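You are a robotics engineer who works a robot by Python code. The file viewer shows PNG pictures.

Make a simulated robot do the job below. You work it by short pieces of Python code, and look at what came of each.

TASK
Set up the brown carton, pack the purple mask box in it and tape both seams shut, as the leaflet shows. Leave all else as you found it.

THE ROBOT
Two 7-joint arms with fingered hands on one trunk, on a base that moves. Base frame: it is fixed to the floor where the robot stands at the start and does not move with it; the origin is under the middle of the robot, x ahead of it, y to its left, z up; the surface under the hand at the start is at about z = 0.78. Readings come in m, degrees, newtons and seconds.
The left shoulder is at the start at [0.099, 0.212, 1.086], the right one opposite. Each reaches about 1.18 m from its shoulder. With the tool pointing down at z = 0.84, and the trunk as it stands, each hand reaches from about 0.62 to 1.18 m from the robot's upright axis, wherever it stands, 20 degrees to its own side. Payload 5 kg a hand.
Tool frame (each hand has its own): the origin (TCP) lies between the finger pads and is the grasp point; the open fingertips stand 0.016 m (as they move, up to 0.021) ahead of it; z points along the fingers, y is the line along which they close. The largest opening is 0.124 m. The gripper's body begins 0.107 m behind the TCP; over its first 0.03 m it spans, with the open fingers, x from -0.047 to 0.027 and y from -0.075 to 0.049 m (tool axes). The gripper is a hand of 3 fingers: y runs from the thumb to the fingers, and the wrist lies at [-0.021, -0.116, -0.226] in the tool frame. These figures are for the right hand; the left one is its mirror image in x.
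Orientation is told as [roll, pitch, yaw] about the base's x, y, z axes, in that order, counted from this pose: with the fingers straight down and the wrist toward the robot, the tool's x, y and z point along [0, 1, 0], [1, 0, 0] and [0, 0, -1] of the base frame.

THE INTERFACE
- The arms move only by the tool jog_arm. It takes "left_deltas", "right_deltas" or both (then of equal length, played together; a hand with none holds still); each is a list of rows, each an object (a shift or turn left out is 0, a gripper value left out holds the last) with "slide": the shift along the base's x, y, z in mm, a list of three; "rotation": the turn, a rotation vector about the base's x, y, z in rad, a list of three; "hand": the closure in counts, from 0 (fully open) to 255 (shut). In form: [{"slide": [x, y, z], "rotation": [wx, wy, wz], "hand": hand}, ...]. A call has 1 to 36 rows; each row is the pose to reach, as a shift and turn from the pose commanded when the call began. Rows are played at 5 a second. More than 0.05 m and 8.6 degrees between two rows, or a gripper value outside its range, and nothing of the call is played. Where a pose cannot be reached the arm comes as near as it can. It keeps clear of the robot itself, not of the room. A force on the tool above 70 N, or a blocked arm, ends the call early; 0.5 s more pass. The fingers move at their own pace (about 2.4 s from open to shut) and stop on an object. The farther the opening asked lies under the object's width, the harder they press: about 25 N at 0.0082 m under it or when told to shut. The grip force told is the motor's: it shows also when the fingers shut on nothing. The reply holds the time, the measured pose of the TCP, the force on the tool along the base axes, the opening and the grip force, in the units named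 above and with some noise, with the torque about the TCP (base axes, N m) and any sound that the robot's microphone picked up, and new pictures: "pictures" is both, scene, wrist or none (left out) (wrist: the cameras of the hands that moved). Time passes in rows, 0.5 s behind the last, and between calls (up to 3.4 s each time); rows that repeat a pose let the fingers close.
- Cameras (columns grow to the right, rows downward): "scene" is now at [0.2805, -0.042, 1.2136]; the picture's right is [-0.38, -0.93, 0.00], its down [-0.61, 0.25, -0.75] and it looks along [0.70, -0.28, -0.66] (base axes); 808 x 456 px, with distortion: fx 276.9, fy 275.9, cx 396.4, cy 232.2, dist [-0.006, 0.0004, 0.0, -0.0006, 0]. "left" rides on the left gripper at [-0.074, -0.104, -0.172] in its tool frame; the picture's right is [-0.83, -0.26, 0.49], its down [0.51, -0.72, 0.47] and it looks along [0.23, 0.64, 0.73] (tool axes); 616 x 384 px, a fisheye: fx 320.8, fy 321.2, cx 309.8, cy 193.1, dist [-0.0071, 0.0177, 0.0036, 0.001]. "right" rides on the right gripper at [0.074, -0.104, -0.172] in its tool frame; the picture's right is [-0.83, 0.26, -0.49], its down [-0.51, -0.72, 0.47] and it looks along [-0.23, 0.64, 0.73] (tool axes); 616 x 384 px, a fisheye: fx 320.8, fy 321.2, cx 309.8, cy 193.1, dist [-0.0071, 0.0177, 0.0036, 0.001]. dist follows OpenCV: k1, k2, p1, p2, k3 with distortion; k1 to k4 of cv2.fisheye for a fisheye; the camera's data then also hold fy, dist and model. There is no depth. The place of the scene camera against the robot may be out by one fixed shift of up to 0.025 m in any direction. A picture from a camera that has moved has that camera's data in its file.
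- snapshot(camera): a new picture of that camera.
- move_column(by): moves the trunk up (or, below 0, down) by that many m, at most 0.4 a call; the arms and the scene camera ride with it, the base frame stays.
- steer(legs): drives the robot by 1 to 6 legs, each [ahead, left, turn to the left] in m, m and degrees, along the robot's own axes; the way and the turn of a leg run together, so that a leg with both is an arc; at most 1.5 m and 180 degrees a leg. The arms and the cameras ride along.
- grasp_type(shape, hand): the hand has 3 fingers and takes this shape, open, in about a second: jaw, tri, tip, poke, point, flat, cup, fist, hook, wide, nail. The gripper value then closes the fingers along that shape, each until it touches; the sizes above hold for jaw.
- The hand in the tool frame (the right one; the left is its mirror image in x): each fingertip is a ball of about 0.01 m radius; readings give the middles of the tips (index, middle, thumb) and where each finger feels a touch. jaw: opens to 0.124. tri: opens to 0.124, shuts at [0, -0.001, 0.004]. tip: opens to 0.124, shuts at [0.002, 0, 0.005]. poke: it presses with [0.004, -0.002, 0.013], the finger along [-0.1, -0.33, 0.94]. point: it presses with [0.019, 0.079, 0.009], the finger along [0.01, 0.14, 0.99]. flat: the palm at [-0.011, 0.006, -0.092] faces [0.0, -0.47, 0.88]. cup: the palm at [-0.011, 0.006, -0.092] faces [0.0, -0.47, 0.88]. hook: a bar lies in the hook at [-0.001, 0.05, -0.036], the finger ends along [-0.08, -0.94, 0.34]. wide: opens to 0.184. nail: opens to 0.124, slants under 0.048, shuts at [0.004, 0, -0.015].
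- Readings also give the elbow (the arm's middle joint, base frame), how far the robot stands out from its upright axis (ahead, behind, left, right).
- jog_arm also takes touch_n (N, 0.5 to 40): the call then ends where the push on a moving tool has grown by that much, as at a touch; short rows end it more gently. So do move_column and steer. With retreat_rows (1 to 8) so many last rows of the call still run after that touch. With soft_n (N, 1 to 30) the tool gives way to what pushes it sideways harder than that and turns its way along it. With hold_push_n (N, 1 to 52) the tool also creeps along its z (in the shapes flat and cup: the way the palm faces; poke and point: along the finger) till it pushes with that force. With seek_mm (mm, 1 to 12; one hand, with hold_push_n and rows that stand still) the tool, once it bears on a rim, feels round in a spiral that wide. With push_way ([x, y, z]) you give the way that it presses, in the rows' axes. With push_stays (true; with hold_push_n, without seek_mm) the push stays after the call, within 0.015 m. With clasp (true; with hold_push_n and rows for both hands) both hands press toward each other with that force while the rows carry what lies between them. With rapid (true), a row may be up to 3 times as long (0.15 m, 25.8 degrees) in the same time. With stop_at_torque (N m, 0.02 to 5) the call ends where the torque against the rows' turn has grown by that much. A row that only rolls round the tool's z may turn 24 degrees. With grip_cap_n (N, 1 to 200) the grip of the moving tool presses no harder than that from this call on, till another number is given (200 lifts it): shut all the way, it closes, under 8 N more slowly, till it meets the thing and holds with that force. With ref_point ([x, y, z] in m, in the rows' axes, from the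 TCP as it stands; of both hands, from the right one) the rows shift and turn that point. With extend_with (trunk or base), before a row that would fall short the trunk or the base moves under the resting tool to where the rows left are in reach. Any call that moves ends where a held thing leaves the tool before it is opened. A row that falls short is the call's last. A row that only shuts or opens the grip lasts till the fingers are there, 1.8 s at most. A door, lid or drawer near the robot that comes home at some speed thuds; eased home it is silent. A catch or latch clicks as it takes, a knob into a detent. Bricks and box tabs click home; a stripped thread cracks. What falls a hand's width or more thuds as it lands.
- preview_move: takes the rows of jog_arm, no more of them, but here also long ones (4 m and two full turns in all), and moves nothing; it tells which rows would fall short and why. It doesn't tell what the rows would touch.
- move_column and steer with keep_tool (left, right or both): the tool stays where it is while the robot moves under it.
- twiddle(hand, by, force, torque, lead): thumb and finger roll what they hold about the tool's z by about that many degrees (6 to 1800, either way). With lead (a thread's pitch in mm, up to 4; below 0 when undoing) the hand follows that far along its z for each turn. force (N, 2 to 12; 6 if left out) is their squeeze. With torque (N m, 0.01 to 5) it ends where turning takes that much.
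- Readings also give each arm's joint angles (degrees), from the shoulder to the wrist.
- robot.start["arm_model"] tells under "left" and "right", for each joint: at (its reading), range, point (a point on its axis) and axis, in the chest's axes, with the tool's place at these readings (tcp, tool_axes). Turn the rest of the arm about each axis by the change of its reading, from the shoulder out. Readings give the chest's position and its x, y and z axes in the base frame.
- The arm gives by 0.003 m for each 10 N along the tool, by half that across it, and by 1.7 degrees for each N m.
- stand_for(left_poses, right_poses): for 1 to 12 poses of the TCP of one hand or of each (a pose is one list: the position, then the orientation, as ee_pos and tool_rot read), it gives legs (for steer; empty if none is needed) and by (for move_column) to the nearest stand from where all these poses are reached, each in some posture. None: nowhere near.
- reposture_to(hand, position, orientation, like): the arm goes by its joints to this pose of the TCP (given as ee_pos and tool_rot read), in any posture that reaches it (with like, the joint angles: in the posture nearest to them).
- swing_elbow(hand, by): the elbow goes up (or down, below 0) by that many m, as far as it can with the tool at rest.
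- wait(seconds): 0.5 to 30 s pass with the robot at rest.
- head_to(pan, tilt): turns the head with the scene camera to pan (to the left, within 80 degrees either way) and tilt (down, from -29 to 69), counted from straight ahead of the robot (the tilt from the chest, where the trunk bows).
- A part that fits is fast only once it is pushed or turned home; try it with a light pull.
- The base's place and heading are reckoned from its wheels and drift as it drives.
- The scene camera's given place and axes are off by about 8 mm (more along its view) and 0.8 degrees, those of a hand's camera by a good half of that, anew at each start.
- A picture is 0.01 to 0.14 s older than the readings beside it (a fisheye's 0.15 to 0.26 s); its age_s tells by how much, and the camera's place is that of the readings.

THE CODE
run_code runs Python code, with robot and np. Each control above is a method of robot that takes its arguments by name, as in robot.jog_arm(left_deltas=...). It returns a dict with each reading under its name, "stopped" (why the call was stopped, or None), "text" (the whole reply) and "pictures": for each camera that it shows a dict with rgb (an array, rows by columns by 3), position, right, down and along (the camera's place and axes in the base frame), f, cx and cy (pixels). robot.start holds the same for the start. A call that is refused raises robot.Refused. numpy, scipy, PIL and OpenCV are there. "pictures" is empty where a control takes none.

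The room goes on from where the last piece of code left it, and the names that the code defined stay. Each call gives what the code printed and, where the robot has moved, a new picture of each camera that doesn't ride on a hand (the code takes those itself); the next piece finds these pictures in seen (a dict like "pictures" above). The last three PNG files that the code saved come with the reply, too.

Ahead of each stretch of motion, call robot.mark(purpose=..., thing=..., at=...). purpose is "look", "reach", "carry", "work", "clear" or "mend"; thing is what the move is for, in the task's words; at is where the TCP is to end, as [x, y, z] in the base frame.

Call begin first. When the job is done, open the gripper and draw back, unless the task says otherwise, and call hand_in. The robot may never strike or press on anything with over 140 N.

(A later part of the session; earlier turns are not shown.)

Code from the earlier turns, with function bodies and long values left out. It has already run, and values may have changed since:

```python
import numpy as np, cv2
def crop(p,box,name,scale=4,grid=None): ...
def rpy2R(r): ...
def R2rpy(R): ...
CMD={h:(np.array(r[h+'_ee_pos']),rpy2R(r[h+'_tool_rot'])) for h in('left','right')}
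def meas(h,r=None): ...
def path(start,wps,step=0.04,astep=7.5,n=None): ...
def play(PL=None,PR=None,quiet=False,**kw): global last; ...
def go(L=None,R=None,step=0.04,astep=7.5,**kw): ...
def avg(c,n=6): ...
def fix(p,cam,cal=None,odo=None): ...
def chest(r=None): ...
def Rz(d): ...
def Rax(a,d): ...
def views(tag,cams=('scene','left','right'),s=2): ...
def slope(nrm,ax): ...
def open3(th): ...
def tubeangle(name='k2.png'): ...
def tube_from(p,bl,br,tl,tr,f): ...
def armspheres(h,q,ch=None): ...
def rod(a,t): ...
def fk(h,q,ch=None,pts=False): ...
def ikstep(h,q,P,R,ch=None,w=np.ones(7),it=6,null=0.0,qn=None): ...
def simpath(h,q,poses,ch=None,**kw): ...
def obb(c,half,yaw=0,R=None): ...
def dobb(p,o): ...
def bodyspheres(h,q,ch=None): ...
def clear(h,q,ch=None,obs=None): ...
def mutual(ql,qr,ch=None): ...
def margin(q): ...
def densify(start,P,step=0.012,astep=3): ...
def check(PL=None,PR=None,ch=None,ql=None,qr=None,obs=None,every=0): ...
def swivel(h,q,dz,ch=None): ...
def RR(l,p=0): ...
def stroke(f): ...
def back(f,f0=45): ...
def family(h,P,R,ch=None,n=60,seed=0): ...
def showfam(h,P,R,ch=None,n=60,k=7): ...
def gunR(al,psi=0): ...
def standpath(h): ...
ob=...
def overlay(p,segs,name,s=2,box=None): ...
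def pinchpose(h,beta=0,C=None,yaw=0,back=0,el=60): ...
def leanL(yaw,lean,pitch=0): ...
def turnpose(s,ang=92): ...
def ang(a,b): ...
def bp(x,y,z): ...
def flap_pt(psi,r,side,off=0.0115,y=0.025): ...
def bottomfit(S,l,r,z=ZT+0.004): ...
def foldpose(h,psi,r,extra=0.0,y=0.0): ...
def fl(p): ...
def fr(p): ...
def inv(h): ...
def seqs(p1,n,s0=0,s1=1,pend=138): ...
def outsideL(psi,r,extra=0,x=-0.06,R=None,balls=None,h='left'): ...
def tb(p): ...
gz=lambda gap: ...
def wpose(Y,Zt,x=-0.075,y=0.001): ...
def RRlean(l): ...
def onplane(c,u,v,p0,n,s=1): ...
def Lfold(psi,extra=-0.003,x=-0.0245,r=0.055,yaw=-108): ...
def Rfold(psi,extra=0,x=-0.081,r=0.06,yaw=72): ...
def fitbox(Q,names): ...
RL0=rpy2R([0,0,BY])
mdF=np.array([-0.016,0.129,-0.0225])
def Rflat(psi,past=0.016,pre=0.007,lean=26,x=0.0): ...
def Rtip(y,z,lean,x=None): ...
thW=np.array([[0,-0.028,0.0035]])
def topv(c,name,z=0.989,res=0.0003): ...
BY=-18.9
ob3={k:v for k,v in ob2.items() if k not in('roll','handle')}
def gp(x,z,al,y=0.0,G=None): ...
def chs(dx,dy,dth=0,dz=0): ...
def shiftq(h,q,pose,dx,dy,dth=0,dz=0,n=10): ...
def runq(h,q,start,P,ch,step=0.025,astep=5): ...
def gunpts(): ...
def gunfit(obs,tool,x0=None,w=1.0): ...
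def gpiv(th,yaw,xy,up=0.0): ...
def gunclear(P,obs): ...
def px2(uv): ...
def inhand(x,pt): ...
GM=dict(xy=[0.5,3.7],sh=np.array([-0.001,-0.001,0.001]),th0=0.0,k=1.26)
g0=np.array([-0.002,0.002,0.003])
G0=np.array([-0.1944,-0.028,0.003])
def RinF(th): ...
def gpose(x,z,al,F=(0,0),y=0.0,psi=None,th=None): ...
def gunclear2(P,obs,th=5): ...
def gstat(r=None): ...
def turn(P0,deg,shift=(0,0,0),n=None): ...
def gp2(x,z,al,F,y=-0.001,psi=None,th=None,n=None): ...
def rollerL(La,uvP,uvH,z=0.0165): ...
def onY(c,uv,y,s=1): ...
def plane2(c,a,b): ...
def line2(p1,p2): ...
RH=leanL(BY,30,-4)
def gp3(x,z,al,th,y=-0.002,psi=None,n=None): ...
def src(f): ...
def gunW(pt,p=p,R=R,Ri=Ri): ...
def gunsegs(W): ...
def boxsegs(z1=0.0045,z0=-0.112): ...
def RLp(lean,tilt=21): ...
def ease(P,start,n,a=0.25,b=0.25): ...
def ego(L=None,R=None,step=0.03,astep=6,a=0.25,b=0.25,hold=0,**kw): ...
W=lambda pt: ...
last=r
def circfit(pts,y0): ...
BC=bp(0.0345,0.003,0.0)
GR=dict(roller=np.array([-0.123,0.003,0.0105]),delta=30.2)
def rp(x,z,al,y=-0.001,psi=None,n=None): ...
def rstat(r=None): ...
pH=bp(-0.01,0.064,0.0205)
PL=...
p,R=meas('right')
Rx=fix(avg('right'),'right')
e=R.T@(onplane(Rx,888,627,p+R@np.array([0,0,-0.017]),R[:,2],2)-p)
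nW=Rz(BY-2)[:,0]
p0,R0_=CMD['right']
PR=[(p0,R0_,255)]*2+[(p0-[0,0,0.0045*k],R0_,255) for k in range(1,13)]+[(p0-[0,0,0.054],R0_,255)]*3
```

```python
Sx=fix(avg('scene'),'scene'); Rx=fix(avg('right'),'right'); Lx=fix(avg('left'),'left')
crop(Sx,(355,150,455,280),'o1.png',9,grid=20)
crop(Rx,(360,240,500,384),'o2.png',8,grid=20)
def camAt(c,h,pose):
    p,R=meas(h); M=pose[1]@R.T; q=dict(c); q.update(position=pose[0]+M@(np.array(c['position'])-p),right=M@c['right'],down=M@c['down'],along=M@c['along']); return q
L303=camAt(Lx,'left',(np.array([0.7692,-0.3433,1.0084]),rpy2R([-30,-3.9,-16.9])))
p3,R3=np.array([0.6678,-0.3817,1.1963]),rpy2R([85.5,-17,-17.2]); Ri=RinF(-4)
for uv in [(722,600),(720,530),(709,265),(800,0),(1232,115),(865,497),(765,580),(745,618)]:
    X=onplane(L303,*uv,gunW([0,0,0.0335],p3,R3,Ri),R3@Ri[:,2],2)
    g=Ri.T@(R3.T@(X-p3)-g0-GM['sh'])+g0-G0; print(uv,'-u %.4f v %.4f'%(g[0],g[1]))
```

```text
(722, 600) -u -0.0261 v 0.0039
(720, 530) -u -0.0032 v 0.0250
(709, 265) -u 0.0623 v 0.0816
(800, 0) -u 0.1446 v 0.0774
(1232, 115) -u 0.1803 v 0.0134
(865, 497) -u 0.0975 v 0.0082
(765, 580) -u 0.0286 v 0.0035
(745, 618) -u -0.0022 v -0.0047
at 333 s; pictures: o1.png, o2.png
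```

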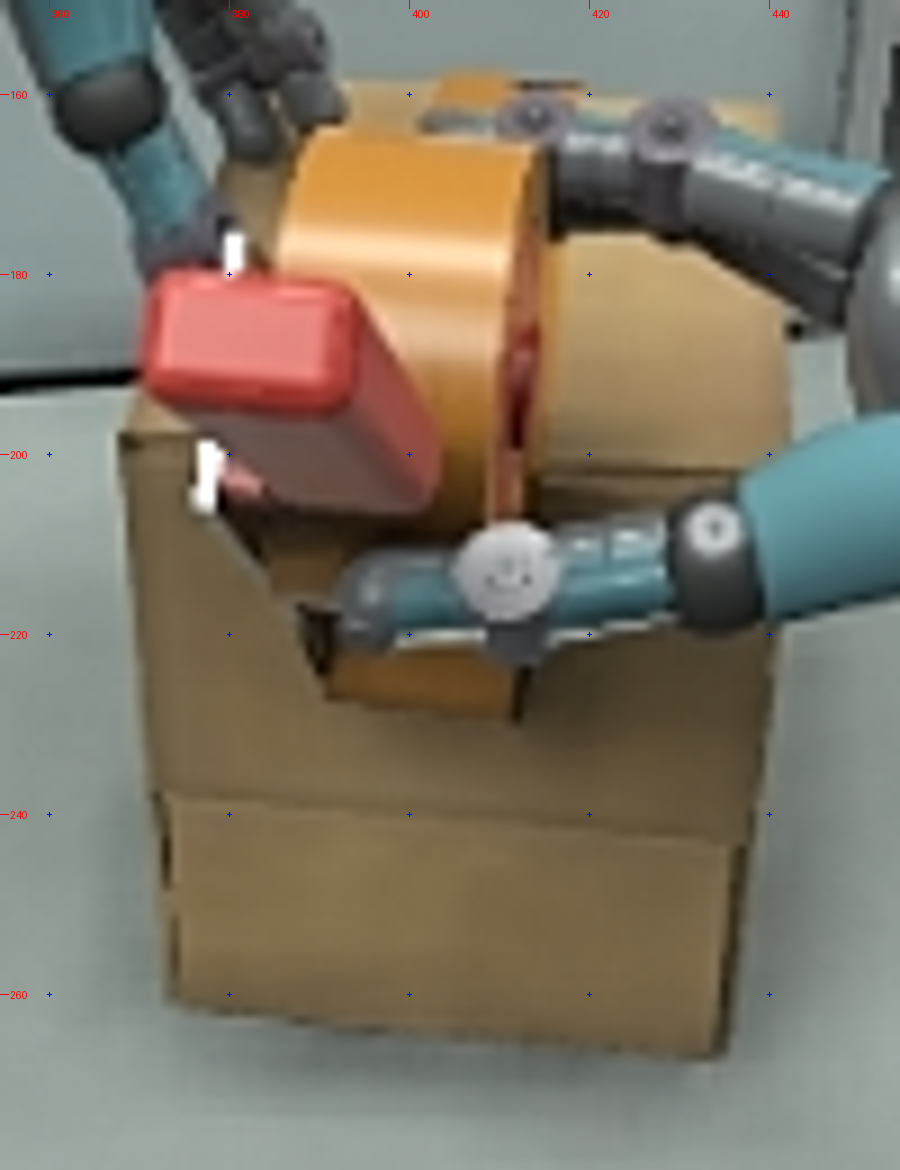

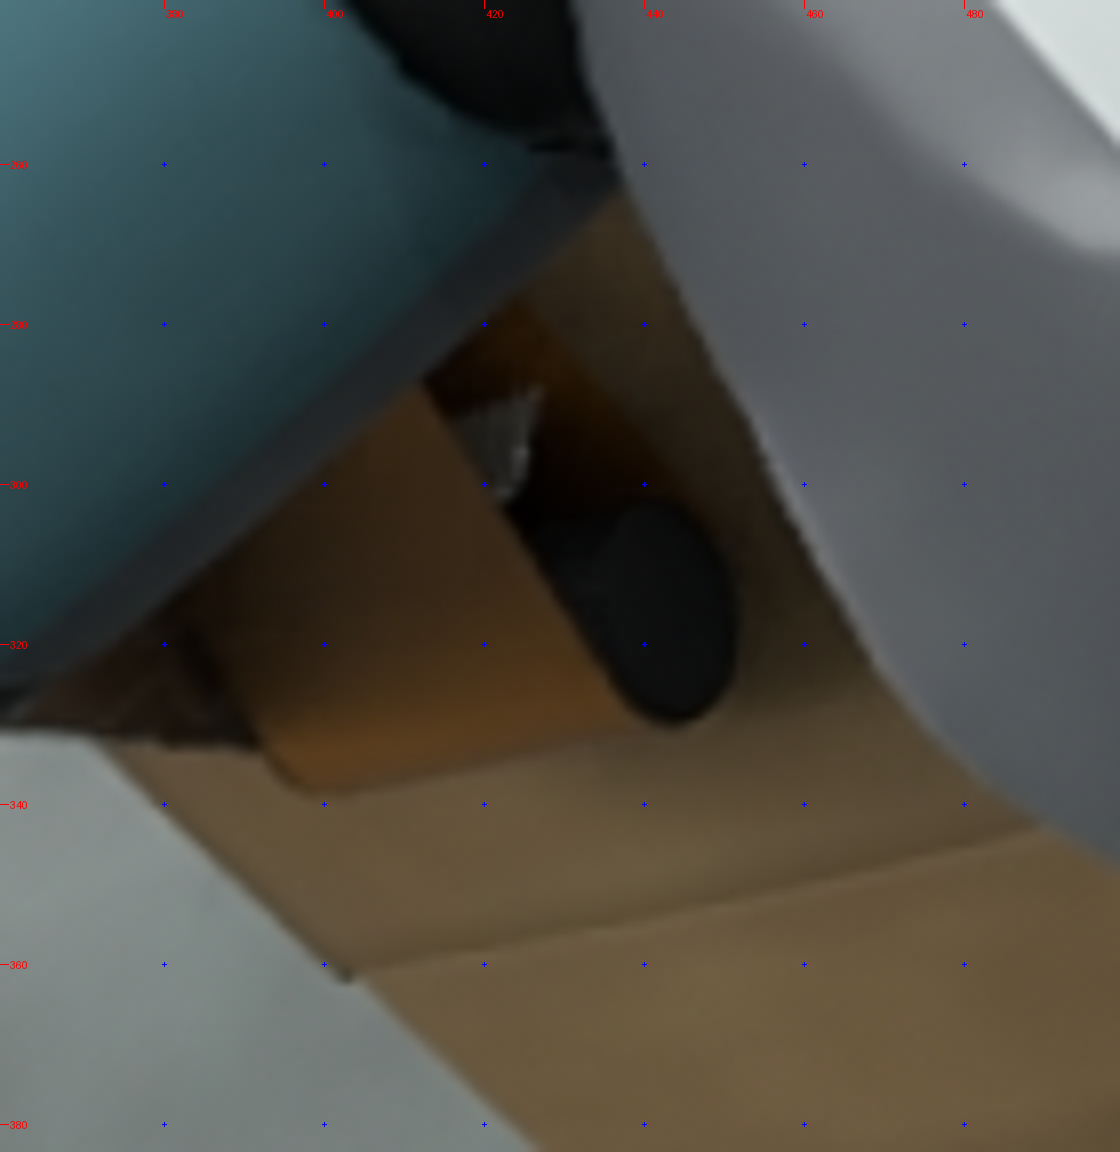

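```python
p,R=meas('right')
X=R.T@(onplane(Rx,427,289,p+R@np.array([0,0,-0.015]),R[:,2])-p); d=np.radians(GR['delta']); e=R.T@(onplane(Rx,443,316,p+R@np.array([0,0,-0.017]),R[:,2])-p)
q=X-e; print('roller',e.round(4),'blade -u,v',q[0]*np.cos(d)-q[1]*np.sin(d),q[0]*np.sin(d)+q[1]*np.cos(d))
W_=[rp(-0.131,-0.054,46,psi=BY-2,n=3),rp(-0.135,-0.055,55,psi=BY-2,n=3)]
robot.mark(purpose='work',thing='tape gun (tip it to cut the tape)',at=[float(x) for x in W_[-1][0]])
PR=path(CMD['right'],W_); r=play(None,PR+[PR[-1]]*3); rstat()
V=views('a')
Rx=fix(avg('right'),'right'); crop(Rx,(360,240,500,384),'o2.png',8,grid=20)
```

```text
roller [-0.1255 -0.0029 -0.017 ] blade -u,v 0.007621987414321324 0.025924625228130597
t 335.2 stopped: None
  right [0.6799, -0.3895, 1.0569] [90.4, -2.9, -20.6] F [-5.2, 1.1, -1.2] T [0.06, 0.24, 0.2] gap 0.1064 gf 24.8 q [125.2, 50.8, -115.0, 111.3, 124.1, 29.2, 51.2] el [0.2054, -0.8566, 1.1902]
  > left_mean force: [2.03, -0.03, 8.14]
  > left_touch: [-, [0.021, 0.0608, 0.0159], [0.0051, -0.0646, 0.0142]]
  > right_mean force: [-5.22, 1.43, -1.93]
  > right_touch: [[0.0094, 0.0495, -0.0165], [-0.0134, 0.0514, 0.0055], [0.0016, -0.0555, -0.0142]]
  > right joints allow a turn about the tool's z of: [170.0, -360.0]
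  > heard: snap
roller [-0.1334  0.0005 -0.0522] al 54.8 F on gun [-5.4  -0.34  1.97] T [-0.02  0.25  0.2 ] left F [1.9 0.6 8.1] tips [[0.0079, 0.0571, 0.0064], [-0.0148, 0.058, 0.0061], [-0.0002, -0.0647, 0.0035]] [[0.0094, 0.0495, -0.0165], [-0.0134, 0.0514, 0.0055], [0.0016, -0.0555, -0.0142]] ['heard: snap']
at 335 s; pictures: scene, l_a.png, r_a.png, o2.png
```

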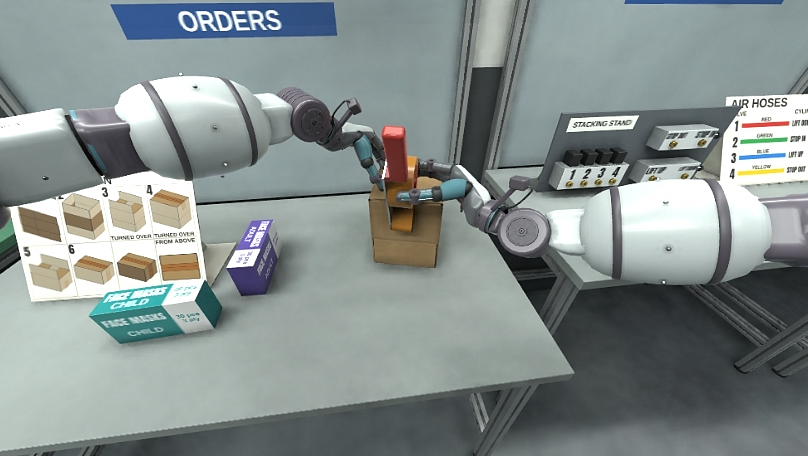

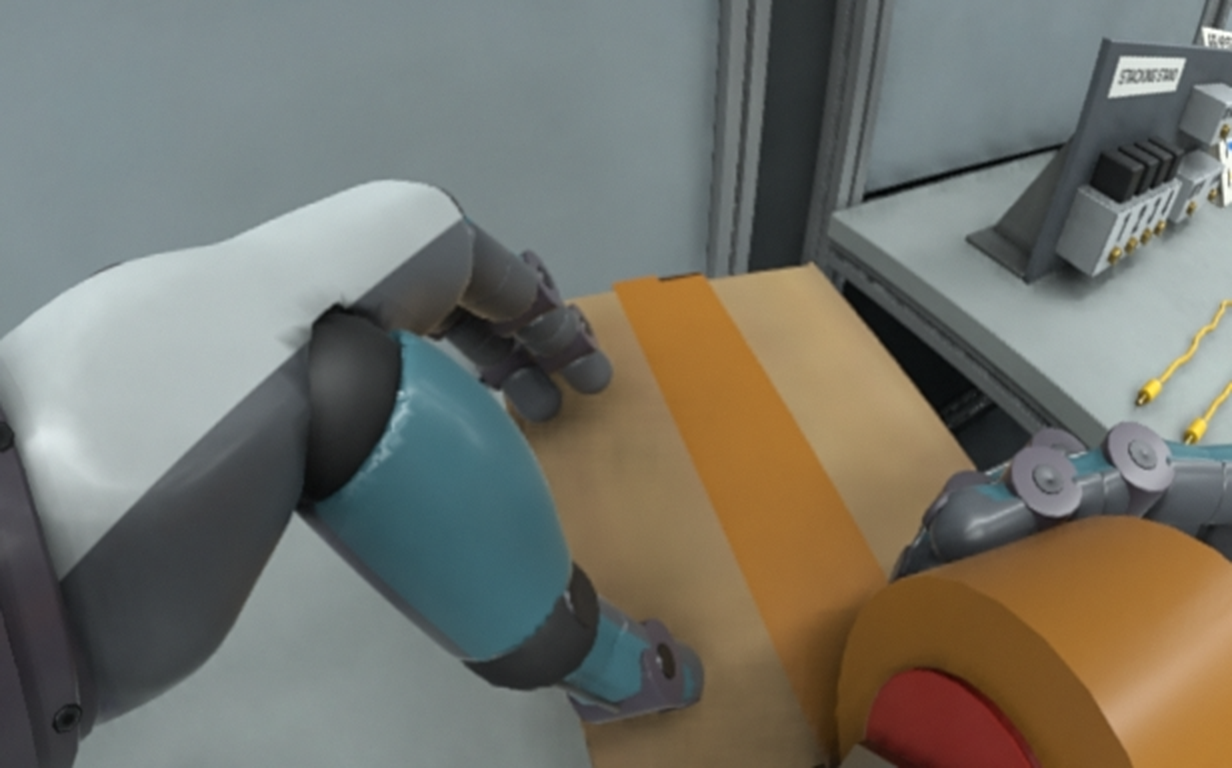

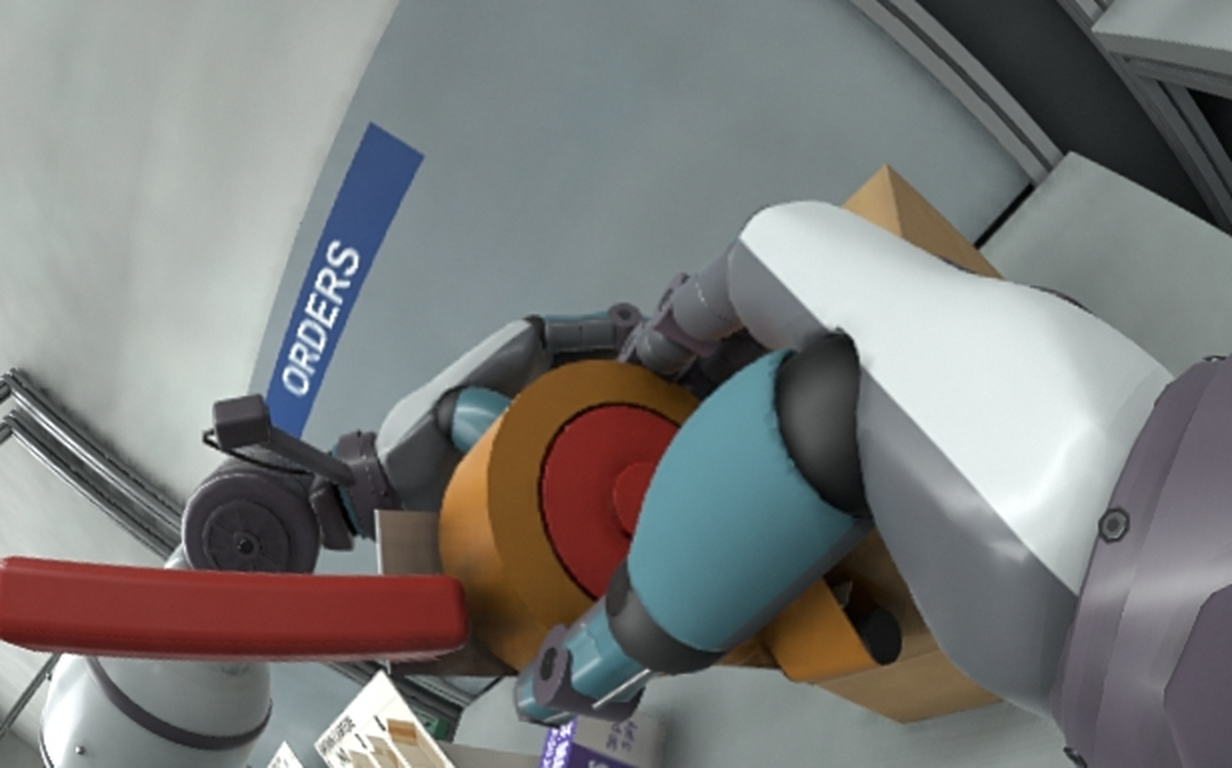

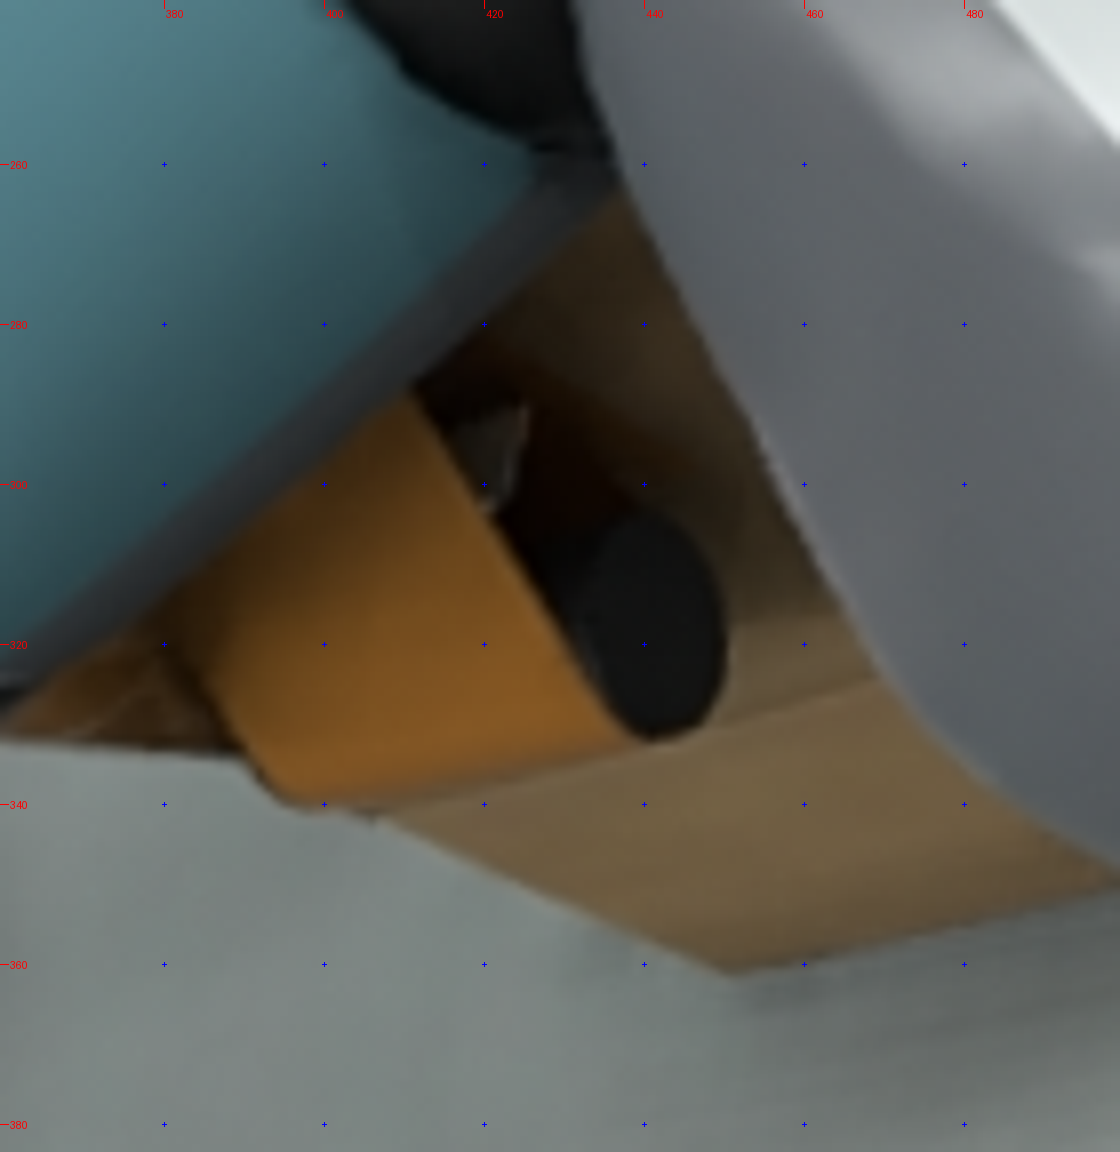

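```python
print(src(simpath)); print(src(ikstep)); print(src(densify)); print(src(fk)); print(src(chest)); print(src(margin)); print(ob3)
Sx=fix(avg('scene'),'scene'); Lx=fix(avg('left'),'left'); Rx=fix(avg('right'),'right')
overlay(Sx,boxsegs(),'o1.png',s=8,box=(355,140,455,280))
print(last['chest position'],last['chest axes'],last['robot x, y, heading'])
```

```text
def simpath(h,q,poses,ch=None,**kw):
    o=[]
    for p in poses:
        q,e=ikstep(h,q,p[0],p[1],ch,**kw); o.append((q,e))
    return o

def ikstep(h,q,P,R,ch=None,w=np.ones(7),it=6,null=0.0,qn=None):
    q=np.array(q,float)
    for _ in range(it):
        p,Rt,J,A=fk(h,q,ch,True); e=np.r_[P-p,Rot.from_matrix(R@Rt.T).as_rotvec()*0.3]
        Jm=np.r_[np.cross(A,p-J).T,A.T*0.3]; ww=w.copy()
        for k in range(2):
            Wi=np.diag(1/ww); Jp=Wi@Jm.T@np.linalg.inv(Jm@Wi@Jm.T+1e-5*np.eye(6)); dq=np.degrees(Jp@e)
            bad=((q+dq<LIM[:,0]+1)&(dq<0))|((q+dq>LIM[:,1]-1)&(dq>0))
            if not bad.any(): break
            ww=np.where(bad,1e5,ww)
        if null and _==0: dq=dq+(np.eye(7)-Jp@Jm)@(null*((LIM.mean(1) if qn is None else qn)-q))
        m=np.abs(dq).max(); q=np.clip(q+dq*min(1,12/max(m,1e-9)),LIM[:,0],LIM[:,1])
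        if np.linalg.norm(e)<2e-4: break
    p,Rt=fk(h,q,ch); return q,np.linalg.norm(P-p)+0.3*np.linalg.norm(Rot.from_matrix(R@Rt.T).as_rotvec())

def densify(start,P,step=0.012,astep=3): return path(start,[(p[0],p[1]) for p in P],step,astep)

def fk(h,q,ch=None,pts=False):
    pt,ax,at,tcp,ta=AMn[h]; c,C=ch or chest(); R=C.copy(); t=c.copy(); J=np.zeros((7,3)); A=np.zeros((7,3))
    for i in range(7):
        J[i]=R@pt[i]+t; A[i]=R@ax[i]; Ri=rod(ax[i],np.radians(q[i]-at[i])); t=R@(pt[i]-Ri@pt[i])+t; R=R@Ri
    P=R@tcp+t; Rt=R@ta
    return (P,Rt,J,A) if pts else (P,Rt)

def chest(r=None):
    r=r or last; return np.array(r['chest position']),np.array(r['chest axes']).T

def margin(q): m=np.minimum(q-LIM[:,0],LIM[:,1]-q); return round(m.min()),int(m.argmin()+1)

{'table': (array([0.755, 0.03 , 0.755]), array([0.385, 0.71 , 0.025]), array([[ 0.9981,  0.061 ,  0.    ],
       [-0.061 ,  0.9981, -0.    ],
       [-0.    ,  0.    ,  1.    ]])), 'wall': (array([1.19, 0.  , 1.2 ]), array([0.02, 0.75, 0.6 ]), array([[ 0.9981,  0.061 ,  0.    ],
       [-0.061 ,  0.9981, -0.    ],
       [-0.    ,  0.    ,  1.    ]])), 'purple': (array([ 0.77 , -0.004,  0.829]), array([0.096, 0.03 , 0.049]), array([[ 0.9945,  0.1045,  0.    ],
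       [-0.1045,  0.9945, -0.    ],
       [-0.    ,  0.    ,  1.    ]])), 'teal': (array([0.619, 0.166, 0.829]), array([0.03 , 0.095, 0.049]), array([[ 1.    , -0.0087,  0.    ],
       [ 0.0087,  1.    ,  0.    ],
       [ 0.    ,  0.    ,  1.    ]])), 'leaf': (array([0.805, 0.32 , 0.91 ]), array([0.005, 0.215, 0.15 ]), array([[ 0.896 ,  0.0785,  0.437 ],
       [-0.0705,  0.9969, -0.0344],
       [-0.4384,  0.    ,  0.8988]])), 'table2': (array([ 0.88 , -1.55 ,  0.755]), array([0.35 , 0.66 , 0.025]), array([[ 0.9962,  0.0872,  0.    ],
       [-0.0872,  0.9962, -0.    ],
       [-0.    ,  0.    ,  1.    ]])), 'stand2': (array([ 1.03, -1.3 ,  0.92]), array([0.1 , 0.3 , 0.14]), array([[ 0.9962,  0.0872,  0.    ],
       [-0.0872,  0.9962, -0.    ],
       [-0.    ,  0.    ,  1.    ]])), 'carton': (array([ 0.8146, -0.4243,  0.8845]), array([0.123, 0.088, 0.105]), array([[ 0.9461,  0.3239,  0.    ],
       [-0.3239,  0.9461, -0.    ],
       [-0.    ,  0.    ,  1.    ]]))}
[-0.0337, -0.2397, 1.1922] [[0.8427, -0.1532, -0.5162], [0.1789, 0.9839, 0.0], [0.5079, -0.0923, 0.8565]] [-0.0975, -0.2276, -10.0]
at 335 s; pictures: o1.png
```

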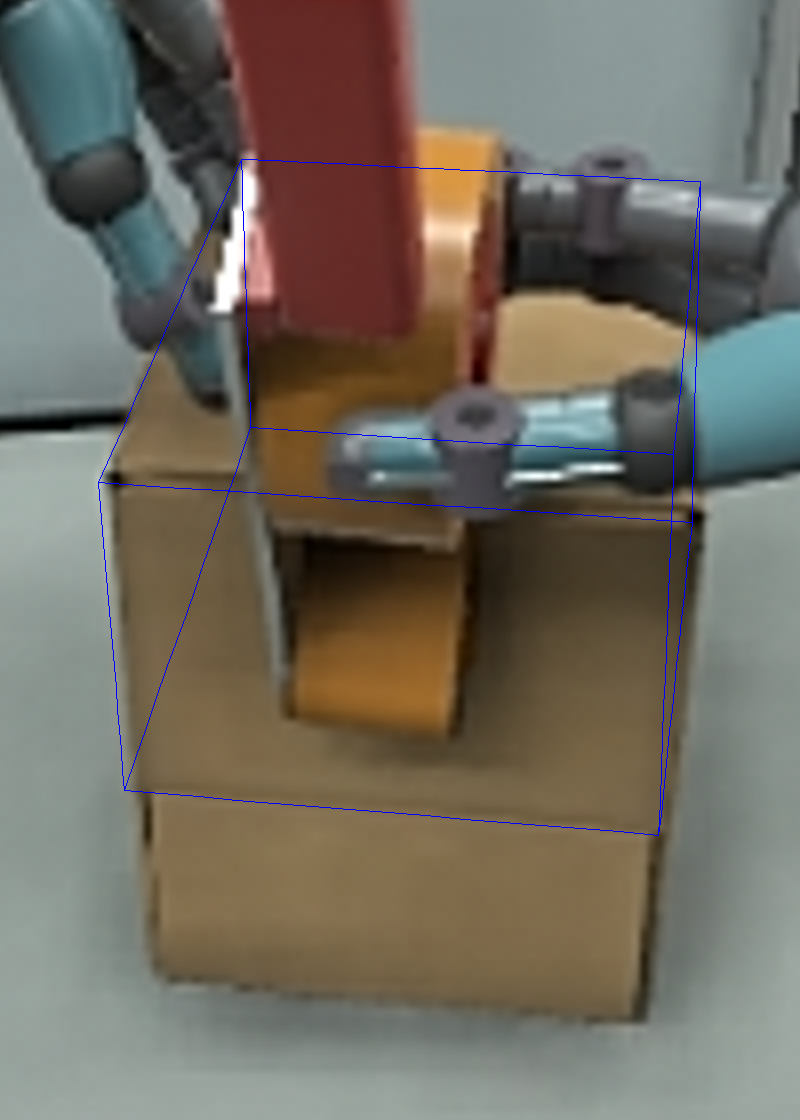

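```python
base0=np.array(last['robot x, y, heading']); c0,C0=chest()
Mb=np.diag([1,-1,1.]); Mx=np.diag([-1,1,1.])
def clasp(h,al,beta,ctr,half,yaw=None):
    yaw=BY if yaw is None else yaw
    Rb=gunR(al,0)@Rax([1,0,0],beta); t=np.array([-0.004,0.010,0.005]); d=np.array([0,1.,0])
    pos=-d*(half+0.010)-Rb@t
    if h=='left': Rb=Mb@Rb@Mx; pos=Mb@pos
    return (ctr+Rz(yaw)@pos,Rz(yaw)@Rb,255)
def flippath(h,a0,a1,b0,b1,cA,cB,lift=0.10,half=0.0865,n=24,yaw=None):
    P=[]
    for k in range(n+1):
        s=k/n; z=lift*min(1,np.sin(np.pi*s)*1.8) ; u=np.clip((s-0.06)/0.88,0,1)
        P.append(clasp(h,a0+(a1-a0)*u,b0+(b1-b0)*u,cA+(cB-cA)*u+[0,0,z],half,yaw))
    return P
obF={k:v for k,v in ob.items()}; print(obF.keys())
cA=bp(0.005,-0.002,-0.094); cB=cA*[1,1,0]+[0,0,0.78+0.0985]
qL0=np.array(last['left_joint angles']); qR0=np.array(last['right_joint angles'])
for dx,dy,dth,dz in ((0,0,0,0),(0.12,-0.02,0,0),(0.12,-0.1,0,0),(0.12,-0.06,-8,0)):
  ch=chs(dx,dy,dth,dz)
  for a0,a1,b0,b1 in ((180,0,15,32),(0,180,32,15)):
    print('--',dx,dy,dth,dz,a0,a1)
    for h,q0 in (('left',qL0),('right',qR0)):
        P=flippath(h,a0,a1,b0,b1,cA,cB); mid=P[12]
        q=shiftq(h,q0,meas(h),dx,dy,dth,dz); qs,e=runq(h,q,meas(h),[mid],ch); qm=qs[-1]
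        for el in (0,0.12):
            qq=swivel(h,qm,el,ch) if el else qm
            qa,ea=runq(h,qq,mid[:2],P[11::-1],ch); qb,eb=runq(h,qq,mid[:2],P[13:],ch)
            print(h,el,'err %.3f %.3f'%(ea,eb),'start',qa[-1].round(0),'%.3f %s-%s'%clear(h,qa[-1],ch,obF),'end',qb[-1].round(0),'%.3f %s-%s'%clear(h,qb[-1],ch,obF))
```

```text
dict_keys(['table', 'wall', 'purple', 'teal', 'leaf', 'roll', 'handle', 'table2', 'stand2'])
-- 0 0 0 0 180 0
left 0 err 0.003 0.067 start [106.  11. -81.   9. 148. -94.  73.] 0.035 wr2-purple end [ 102.   13.  -71.   13.  164.  -95. -106.] -0.000 f15-purple
left 0.12 err 0.003 0.067 start [107.  11. -95.   9. 161. -93.  72.] 0.035 wr2-purple end [ 102.   13.  -72.   13.  164.  -95. -106.] -0.000 f15-purple
right 0 err 0.217 0.000 start [ 136.   37. -147.   94.   89.   27.  172.] 0.029 palm2-table end [ 111.   30. -117.   42.   32.   77.   60.] 0.079 cam-table
right 0.12 err 0.217 0.000 start [ 136.   37. -147.   94.   89.   27.  172.] 0.029 palm2-table end [ 116.   27. -134.   42.   48.   80.   56.] 0.079 cam-table
-- 0 0 0 0 0 180
left 0 err 0.080 0.006 start [ 103.   12.  -73.   12.  164.  -96. -105.] 0.009 f15-purple end [105.  11. -81.  10. 148. -93.  73.] 0.026 wr2-purple
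left 0.12 err 0.080 0.006 start [ 103.   12.  -73.   12.  164.  -96. -105.] 0.009 f15-purple end [106.  11. -95.  10. 161. -93.  72.] 0.026 wr2-purple
right 0 err 0.000 0.216 start [ 112.   30. -117.   43.   32.   76.   60.] 0.090 cam-table end [ 135.   36. -147.   93.   89.   27.  172.] 0.018 palm2-table
right 0.12 err 0.000 0.216 start [ 117.   27. -134.   43.   47.   80.   56.] 0.090 cam-table end [ 135.   36. -147.   93.   89.   27.  172.] 0.018 palm2-table
-- 0.12 -0.02 0 0 180 0
left 0 err 0.000 0.000 start [106.  39. -94.  66. 157. -66.  81.] 0.013 f18-leaf end [ 84.  25. -45.  51. 143. -86. -93.] -0.058 f18-purple
left 0.12 err 0.000 0.000 start [ 110.   39. -100.   66.  163.  -65.   78.] 0.015 f18-leaf end [ 86.  27. -52.  51. 149. -84. -95.] -0.051 f18-purple
right 0 err 0.169 0.000 start [ 138.   45. -147.  107.   82.   25.  172.] 0.028 palm2-table end [ 113.   47. -114.   75.   28.   62.   51.] 0.079 cam-table
right 0.12 err 0.169 0.000 start [ 138.   45. -147.  107.   82.   25.  172.] 0.028 palm2-table end [ 122.   43. -131.   75.   41.   67.   44.] 0.079 cam-table
-- 0.12 -0.02 0 0 0 180
left 0 err 0.000 0.000 start [ 84.  26. -44.  53. 143. -85. -91.] -0.050 f18-purple end [106.  39. -94.  66. 157. -66.  80.] 0.013 f18-leaf
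left 0.12 err 0.000 0.000 start [ 87.  28. -51.  53. 149. -83. -94.] -0.043 f18-purple end [ 109.   38. -100.   66.  163.  -65.   77.] 0.014 f18-leaf
right 0 err 0.000 0.168 start [ 114.   48. -114.   76.   28.   61.   52.] 0.090 cam-table end [ 137.   45. -147.  106.   81.   25.  172.] 0.017 palm2-table
right 0.12 err 0.000 0.168 start [ 123.   44. -131.   76.   41.   66.   45.] 0.090 cam-table end [ 137.   45. -147.  106.   81.   25.  172.] 0.017 palm2-table
-- 0.12 -0.1 0 0 180 0
left 0 err 0.000 0.000 start [108.  45. -97.  66. 160. -71.  77.] 0.031 f18-leaf end [ 85.  32. -49.  51. 150. -89. -95.] -0.050 f18-purple
left 0.12 err 0.000 0.000 start [108.  45. -97.  66. 160. -71.  77.] 0.031 f18-leaf end [ 85.  32. -49.  51. 150. -89. -95.] -0.050 f18-purple
right 0 err 0.135 0.000 start [ 138.   39. -147.  107.   87.   26.  172.] 0.031 palm2-table end [ 112.   44. -112.   81.   30.   54.   48.] 0.079 cam-table
right 0.12 err 0.135 0.000 start [ 138.   39. -147.  107.   87.   26.  172.] 0.031 palm2-table end [ 124.   38. -134.   81.   49.   61.   37.] 0.079 cam-table
-- 0.12 -0.1 0 0 0 180
left 0 err 0.000 0.000 start [ 85.  32. -49.  53. 150. -89. -94.] -0.042 f18-purple end [107.  44. -97.  65. 160. -71.  76.] 0.026 palm2-table
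left 0.12 err 0.000 0.000 start [ 85.  32. -49.  53. 150. -89. -94.] -0.042 f18-purple end [107.  44. -97.  65. 160. -71.  76.] 0.026 palm2-table
right 0 err 0.000 0.134 start [ 113.   45. -112.   82.   30.   53.   48.] 0.090 cam-table end [ 137.   38. -147.  106.   86.   26.  172.] 0.019 palm2-table
right 0.12 err 0.000 0.134 start [ 125.   39. -134.   82.   49.   61.   38.] 0.090 cam-table end [ 137.   38. -147.  106.   86.   26.  172.] 0.019 palm2-table
-- 0.12 -0.06 -8 0 180 0
left 0 err 0.000 0.000 start [102.  54. -88.  73. 156. -67.  81.] 0.016 f18-leaf end [ 77.  39. -40.  59. 148. -85. -93.] -0.057 f18-purple
left 0.12 err 0.000 0.000 start [103.  54. -90.  73. 157. -66.  80.] 0.016 f18-leaf end [ 78.  40. -42.  59. 150. -84. -94.] -0.055 f18-purple
right 0 err 0.160 0.000 start [ 138.   30. -147.  104.   87.   28.  172.] 0.029 palm2-table end [ 112.   35. -113.   72.   27.   59.   52.] 0.079 cam-table
right 0.12 err 0.160 0.000 start [ 138.   30. -147.  104.   87.   28.  172.] 0.029 palm2-table end [ 123.   29. -134.   72.   47.   66.   42.] 0.079 cam-table
-- 0.12 -0.06 -8 0 0 180
left 0 err 0.000 0.000 start [ 78.  40. -40.  60. 149. -84. -92.] -0.049 f18-purple end [101.  53. -88.  72. 156. -67.  80.] 0.015 f18-leaf
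left 0.12 err 0.000 0.000 start [ 78.  40. -42.  60. 150. -84. -93.] -0.047 f18-purple end [102.  53. -91.  72. 157. -66.  79.] 0.016 f18-leaf
right 0 err 0.000 0.159 start [ 113.   35. -113.   73.   27.   59.   53.] 0.090 cam-table end [ 136.   29. -147.  103.   87.   29.  172.] 0.018 palm2-table
right 0.12 err 0.000 0.159 start [ 124.   29. -134.   73.   47.   66.   42.] 0.090 cam-table end [ 136.   29. -147.  103.   87.   29.  172.] 0.018 palm2-table
at 335 s; pictures: none, as the robot has not moved
```

```python
def solve(h,pose,ch,q0):
    q=np.array(q0,float)
    for _ in range(12): q,e=ikstep(h,q,pose[0],pose[1],ch)
    return q,e
for dx,dy,dth,dz in ((0,0,0,0),(0.06,-0.05,0,0),(0.12,-0.02,0,0),(0.12,-0.1,0,0),(0.12,-0.1,8,0),(0.12,-0.1,0,0.08)):
    ch=chs(dx,dy,dth,dz); print('--',dx,dy,dth,dz)
    for h in ('left','right'):
        P=flippath(h,0,-180,32,20,cA,cB)
        qm,e=solve(h,P[0],ch,[115,40,-110,60,25,70,55])
        for el in (0,0.05):
            qq=swivel(h,qm,el,ch) if el else qm
            qb,eb=runq(h,qq,P[0][:2],P[1:],ch); cl=min(clear(h,x,ch,obF)+(i,) for i,x in enumerate(qb))
            print(h,el,'err %.3f %.3f'%(e,eb),'start',qq.round(0),'%.3f %s-%s'%clear(h,qq,ch,obF),'end',qb[-1].round(0),'%.3f %s-%s'%clear(h,qb[-1],ch,obF),'min %.3f %s-%s %d'%cl,fk(h,qq,ch,True)[2][3].round(2))
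```

```text
-- 0 0 0 0
left 0 err 0.062 0.057 start [ 114.   13. -147.   24.   56.   94.   63.] 0.007 wr1-purple end [ 102.   10.  -51.    9.  -57.   96. -106.] 0.008 f15-purple min 0.008 f15-purple 43 [ 0.49 -0.03  1.1 ]
left 0.05 err 0.062 0.057 start [ 114.   13. -147.   24.   56.   94.   63.] 0.007 wr1-purple end [ 102.   10.  -51.    9.  -57.   96. -106.] 0.008 f15-purple min 0.008 f15-purple 43 [ 0.49 -0.03  1.1 ]
right 0 err 0.000 0.000 start [ 110.   31. -111.   43.   27.   75.   62.] 0.090 cam-table end [ 102.   39.  -88.   56.  -17.   60. -100.] 0.017 palm2-table min 0.017 palm2-table 43 [ 0.32 -0.74  1.09]
right 0.05 err 0.000 0.000 start [ 118.   26. -140.   43.   53.   81.   54.] 0.090 cam-table end [ 116.   36. -120.   56.   13.   59. -115.] 0.017 palm2-table min 0.017 palm2-table 43 [ 0.34 -0.71  1.13]
-- 0.06 -0.05 0 0
left 0 err 0.000 0.000 start [ 108.   21. -113.   26.   23.   97.   68.] 0.012 f15-purple end [ 104.   31.  -91.   45.  -18.   80. -105.] 0.008 f15-purple min 0.008 f15-purple 43 [ 0.54 -0.03  1.06]
left 0.05 err 0.000 0.000 start [ 114.   16. -146.   26.   53.  101.   62.] 0.028 f15-purple end [ 117.   27. -129.   45.   15.   79. -119.] 0.015 wr1-purple min 0.015 wr1-purple 43 [ 0.55 -0.05  1.09]
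right 0 err 0.000 0.000 start [ 112.   40. -111.   66.   27.   62.   55.] 0.090 cam-table end [ 97.  45. -84.  75. -23.  49. -95.] 0.017 palm2-table min 0.017 palm2-table 43 [ 0.33 -0.85  1.11]
right 0.05 err 0.000 0.000 start [ 120.   36. -129.   66.   43.   67.   48.] 0.090 cam-table end [ 108.   45. -102.   75.   -6.   47. -106.] 0.017 palm2-table min 0.017 palm2-table 43 [ 0.36 -0.83  1.15]
-- 0.12 -0.02 0 0
left 0 err 0.000 0.000 start [ 112.   31. -114.   53.   22.   81.   62.] 0.019 f15-purple end [  99.   38.  -85.   63.  -25.   69. -100.] 0.001 f15-purple min 0.001 f15-purple 43 [0.59 0.08 1.1 ]
left 0.05 err 0.000 0.000 start [ 120.   26. -136.   53.   40.   86.   54.] 0.033 f08-purple end [ 111.   37. -108.   63.   -5.   67. -110.] 0.014 f21-leaf min 0.014 f21-leaf 43 [0.61 0.05 1.15]
right 0 err 0.000 0.000 start [ 113.   48. -112.   76.   26.   61.   53.] 0.090 cam-table end [ 96.  53. -84.  84. -22.  48. -97.] 0.017 palm2-table min 0.017 palm2-table 43 [ 0.34 -0.86  1.12]
right 0.05 err 0.000 0.000 start [ 122.   44. -130.   76.   40.   66.   45.] 0.090 cam-table end [ 107.   53. -101.   84.   -8.   46. -106.] 0.017 palm2-table min 0.017 palm2-table 43 [ 0.37 -0.84  1.17]
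-- 0.12 -0.1 0 0
left 0 err 0.000 0.000 start [ 112.   36. -114.   53.   20.   87.   62.] 0.021 f15-purple end [  99.   43.  -85.   63.  -24.   74. -102.] 0.004 f15-purple min 0.004 f15-purple 43 [0.58 0.04 1.1 ]
left 0.05 err 0.000 0.000 start [ 121.   31. -138.   53.   39.   91.   54.] 0.035 f08-purple end [ 112.   42. -109.   63.   -5.   72. -112.] 0.016 wr1-purple min 0.016 wr1-purple 43 [0.6  0.01 1.15]
right 0 err 0.000 0.000 start [ 112.   45. -110.   82.   28.   53.   49.] 0.090 cam-table end [ 94.  50. -83.  89. -27.  40. -92.] 0.017 palm2-table min 0.017 palm2-table 43 [ 0.36 -0.93  1.11]
right 0.05 err 0.000 0.000 start [ 121.   42. -126.   82.   41.   57.   42.] 0.090 cam-table end [ 104.   50.  -98.   89.  -12.   37. -102.] 0.017 palm2-table min 0.017 palm2-table 43 [ 0.38 -0.91  1.16]
-- 0.12 -0.1 8 0
left 0 err 0.000 0.000 start [ 111.   23. -114.   43.   20.   90.   64.] 0.016 f15-purple end [ 101.   31.  -86.   56.  -25.   78. -102.] 0.001 f15-purple min 0.001 f15-purple 43 [0.56 0.02 1.09]
left 0.05 err 0.000 0.000 start [ 119.   17. -142.   43.   45.   96.   56.] 0.034 f08-purple end [ 115.   29. -117.   56.    1.   75. -115.] 0.016 wr1-purple min 0.016 wr1-purple 43 [ 0.58 -0.02  1.14]
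right 0 err 0.000 0.000 start [ 112.   56. -111.   87.   30.   52.   47.] 0.090 cam-table end [ 94.  61. -85.  94. -20.  37. -97.] 0.017 palm2-table min 0.017 palm2-table 43 [ 0.37 -0.93  1.12]
right 0.05 err 0.000 0.000 start [ 123.   53. -128.   87.   42.   57.   39.] 0.090 cam-table end [ 105.   61. -101.   94.   -6.   36. -108.] 0.017 palm2-table min 0.017 palm2-table 43 [ 0.39 -0.92  1.17]
-- 0.12 -0.1 0 0.08
left 0 err 0.000 0.000 start [ 105.   30. -114.   42.   21.   92.   58.] 0.029 f08-purple end [  95.   39.  -86.   55.  -23.   76. -109.] 0.017 palm2-table min 0.017 palm2-table 43 [0.58 0.   1.13]
left 0.05 err 0.000 0.000 start [ 114.   24. -146.   42.   47.   98.   49.] 0.043 wr1-purple end [ 110.   36. -120.   55.    5.   74. -123.] 0.014 wr1-purple min 0.014 wr1-purple 43 [ 0.6  -0.04  1.17]
right 0 err 0.000 0.000 start [ 105.   41. -110.   74.   29.   57.   45.] 0.090 cam-table end [  88.   46.  -82.   82.  -25.   41. -100.] 0.017 palm2-table min 0.017 palm2-table 43 [ 0.37 -0.9   1.15]
right 0.05 err 0.000 0.000 start [ 115.   38. -128.   74.   44.   62.   37.] 0.090 cam-table end [  99.   46.  -99.   82.   -7.   39. -112.] 0.017 palm2-table min 0.017 palm2-table 43 [ 0.4  -0.89  1.2 ]
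at 335 s; pictures: none, as the robot has not moved
```

```python
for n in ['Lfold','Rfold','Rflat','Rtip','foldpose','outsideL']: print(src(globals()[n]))
print('thW',thW,'mdF',mdF,'RL0',R2rpy(RL0))
RGH=rpy2R([0,0,0.2]); PGH=np.array([0.6222,-0.2609+0.002,0.8225])
BCs=BC.copy()
cA=bp(0.005,-0.002,-0.084); cB=np.array([0.785,-0.435,0.78+0.0885])
for dx,dy,dth,dz in ((0.07,-0.04,0,0),(0.09,-0.04,0,0),(0.09,0.0,0,0),(0.09,0.0,-6,0),(0.11,-0.0,0,0)):
    ch=chs(dx,dy,dth,dz); print('--',dx,dy,dth,dz)
    for h in ('left','right'):
        P=flippath(h,0,-180,32,8,cA,cB)
        qm,e=solve(h,P[0],ch,[115,40,-110,60,25,70,55]); qq=swivel(h,qm,0.04,ch)
        qb,eb=runq(h,qq,P[0][:2],P[1:],ch); cl=min(clear(h,x,ch,obF)+(i,) for i,x in enumerate(qb))
        print(h,'err %.3f %.3f'%(e,eb),'start',qq.round(0),'%.3f %s-%s'%clear(h,qq,ch,obF),'end',qb[-1].round(0),'%.3f %s-%s'%clear(h,qb[-1],ch,obF),'min %.3f %s-%s %d'%cl)
    q,e=solve('right',(PGH,RGH),ch,[120,45,-100,110,60,-50,50]); print('gun home',q.round(0),round(e,3))
    BC=np.array([0.785,-0.435,0.8965]); s=''
    for x,z,al in ((0.133,-0.05,95),(0.1,0.0165,75),(-0.11,0.0165,65),(-0.133,-0.053,36)):
        q,e=solve('right',rp(x,z,al),ch,[125,50,-116,110,120,20,50]); s+=' %s %.3f %.3f'%(q.round(0),e,clear('right',q,ch,obF)[0])
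    print('tape',s); BC=BCs.copy()
```

```text
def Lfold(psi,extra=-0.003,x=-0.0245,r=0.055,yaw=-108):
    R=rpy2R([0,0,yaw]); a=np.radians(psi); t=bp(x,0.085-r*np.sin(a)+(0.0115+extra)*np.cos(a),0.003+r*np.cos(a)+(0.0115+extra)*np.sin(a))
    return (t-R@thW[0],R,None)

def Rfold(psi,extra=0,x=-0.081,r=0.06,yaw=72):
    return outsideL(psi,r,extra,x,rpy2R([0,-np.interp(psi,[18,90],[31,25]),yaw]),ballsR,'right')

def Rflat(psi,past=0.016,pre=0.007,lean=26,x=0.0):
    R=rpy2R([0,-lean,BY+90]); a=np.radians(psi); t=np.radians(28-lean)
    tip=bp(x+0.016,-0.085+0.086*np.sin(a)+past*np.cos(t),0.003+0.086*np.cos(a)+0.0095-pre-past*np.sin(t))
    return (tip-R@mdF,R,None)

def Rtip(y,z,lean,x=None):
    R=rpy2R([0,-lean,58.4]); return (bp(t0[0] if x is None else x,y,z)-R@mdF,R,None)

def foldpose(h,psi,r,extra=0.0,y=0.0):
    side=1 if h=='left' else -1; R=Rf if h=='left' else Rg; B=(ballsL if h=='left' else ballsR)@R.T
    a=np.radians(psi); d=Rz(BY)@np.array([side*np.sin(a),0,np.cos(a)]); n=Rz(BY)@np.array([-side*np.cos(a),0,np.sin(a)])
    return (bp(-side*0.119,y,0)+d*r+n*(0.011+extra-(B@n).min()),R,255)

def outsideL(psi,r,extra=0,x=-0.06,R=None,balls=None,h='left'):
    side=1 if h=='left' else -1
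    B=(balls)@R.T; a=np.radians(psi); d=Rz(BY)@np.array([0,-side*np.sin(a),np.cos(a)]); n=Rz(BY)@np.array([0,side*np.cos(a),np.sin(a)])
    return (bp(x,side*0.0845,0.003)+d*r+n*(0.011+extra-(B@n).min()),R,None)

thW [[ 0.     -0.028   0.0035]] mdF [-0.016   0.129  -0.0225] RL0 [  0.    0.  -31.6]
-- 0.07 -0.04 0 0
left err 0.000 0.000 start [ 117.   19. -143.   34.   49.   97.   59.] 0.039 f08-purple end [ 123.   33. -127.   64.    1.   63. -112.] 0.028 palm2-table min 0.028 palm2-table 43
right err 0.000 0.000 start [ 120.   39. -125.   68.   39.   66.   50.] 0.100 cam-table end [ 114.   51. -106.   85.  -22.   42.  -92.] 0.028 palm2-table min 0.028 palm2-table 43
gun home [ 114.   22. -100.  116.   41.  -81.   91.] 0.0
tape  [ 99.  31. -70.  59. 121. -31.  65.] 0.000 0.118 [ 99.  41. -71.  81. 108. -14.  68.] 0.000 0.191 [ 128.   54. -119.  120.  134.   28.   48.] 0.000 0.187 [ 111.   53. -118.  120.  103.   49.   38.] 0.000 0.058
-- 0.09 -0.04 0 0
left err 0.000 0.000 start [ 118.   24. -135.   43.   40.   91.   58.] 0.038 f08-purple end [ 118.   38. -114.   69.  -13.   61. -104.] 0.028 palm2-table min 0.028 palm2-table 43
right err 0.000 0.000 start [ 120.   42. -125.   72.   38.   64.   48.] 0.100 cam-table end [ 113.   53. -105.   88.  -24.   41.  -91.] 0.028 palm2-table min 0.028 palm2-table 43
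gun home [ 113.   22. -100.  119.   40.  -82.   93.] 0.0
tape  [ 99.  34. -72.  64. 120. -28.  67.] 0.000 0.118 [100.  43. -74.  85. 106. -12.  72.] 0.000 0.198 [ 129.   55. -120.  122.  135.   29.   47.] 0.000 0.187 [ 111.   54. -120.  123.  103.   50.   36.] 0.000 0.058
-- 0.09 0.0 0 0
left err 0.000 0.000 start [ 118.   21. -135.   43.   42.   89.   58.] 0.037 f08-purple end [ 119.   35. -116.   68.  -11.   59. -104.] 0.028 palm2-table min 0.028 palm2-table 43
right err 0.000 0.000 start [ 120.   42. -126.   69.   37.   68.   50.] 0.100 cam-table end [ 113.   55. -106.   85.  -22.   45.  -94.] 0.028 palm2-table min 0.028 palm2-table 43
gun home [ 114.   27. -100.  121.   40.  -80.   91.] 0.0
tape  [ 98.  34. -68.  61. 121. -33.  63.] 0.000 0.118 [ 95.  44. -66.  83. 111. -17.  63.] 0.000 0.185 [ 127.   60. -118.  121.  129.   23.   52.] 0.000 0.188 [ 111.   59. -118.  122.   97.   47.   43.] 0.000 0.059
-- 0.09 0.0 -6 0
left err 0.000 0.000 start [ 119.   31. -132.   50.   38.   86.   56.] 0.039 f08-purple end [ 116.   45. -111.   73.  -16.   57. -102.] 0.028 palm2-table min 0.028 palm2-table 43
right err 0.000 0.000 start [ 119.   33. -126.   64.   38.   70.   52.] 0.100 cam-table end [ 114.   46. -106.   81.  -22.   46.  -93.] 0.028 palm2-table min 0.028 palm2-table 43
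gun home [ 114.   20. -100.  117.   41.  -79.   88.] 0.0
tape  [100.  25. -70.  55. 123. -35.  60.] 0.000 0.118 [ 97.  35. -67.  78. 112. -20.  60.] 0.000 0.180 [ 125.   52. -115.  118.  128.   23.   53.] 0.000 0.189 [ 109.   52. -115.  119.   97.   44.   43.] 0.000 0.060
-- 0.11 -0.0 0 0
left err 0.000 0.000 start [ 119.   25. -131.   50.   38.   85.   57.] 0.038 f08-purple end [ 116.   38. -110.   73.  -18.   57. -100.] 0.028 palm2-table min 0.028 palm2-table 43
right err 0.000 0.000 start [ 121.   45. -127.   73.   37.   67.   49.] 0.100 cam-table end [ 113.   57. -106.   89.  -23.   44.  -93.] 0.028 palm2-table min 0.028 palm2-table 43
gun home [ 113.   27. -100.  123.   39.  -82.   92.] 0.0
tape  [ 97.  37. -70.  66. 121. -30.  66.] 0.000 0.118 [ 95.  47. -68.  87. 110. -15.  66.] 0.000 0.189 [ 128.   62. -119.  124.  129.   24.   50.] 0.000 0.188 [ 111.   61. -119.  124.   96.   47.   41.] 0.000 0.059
at 335 s; pictures: none, as the robot has not moved
```

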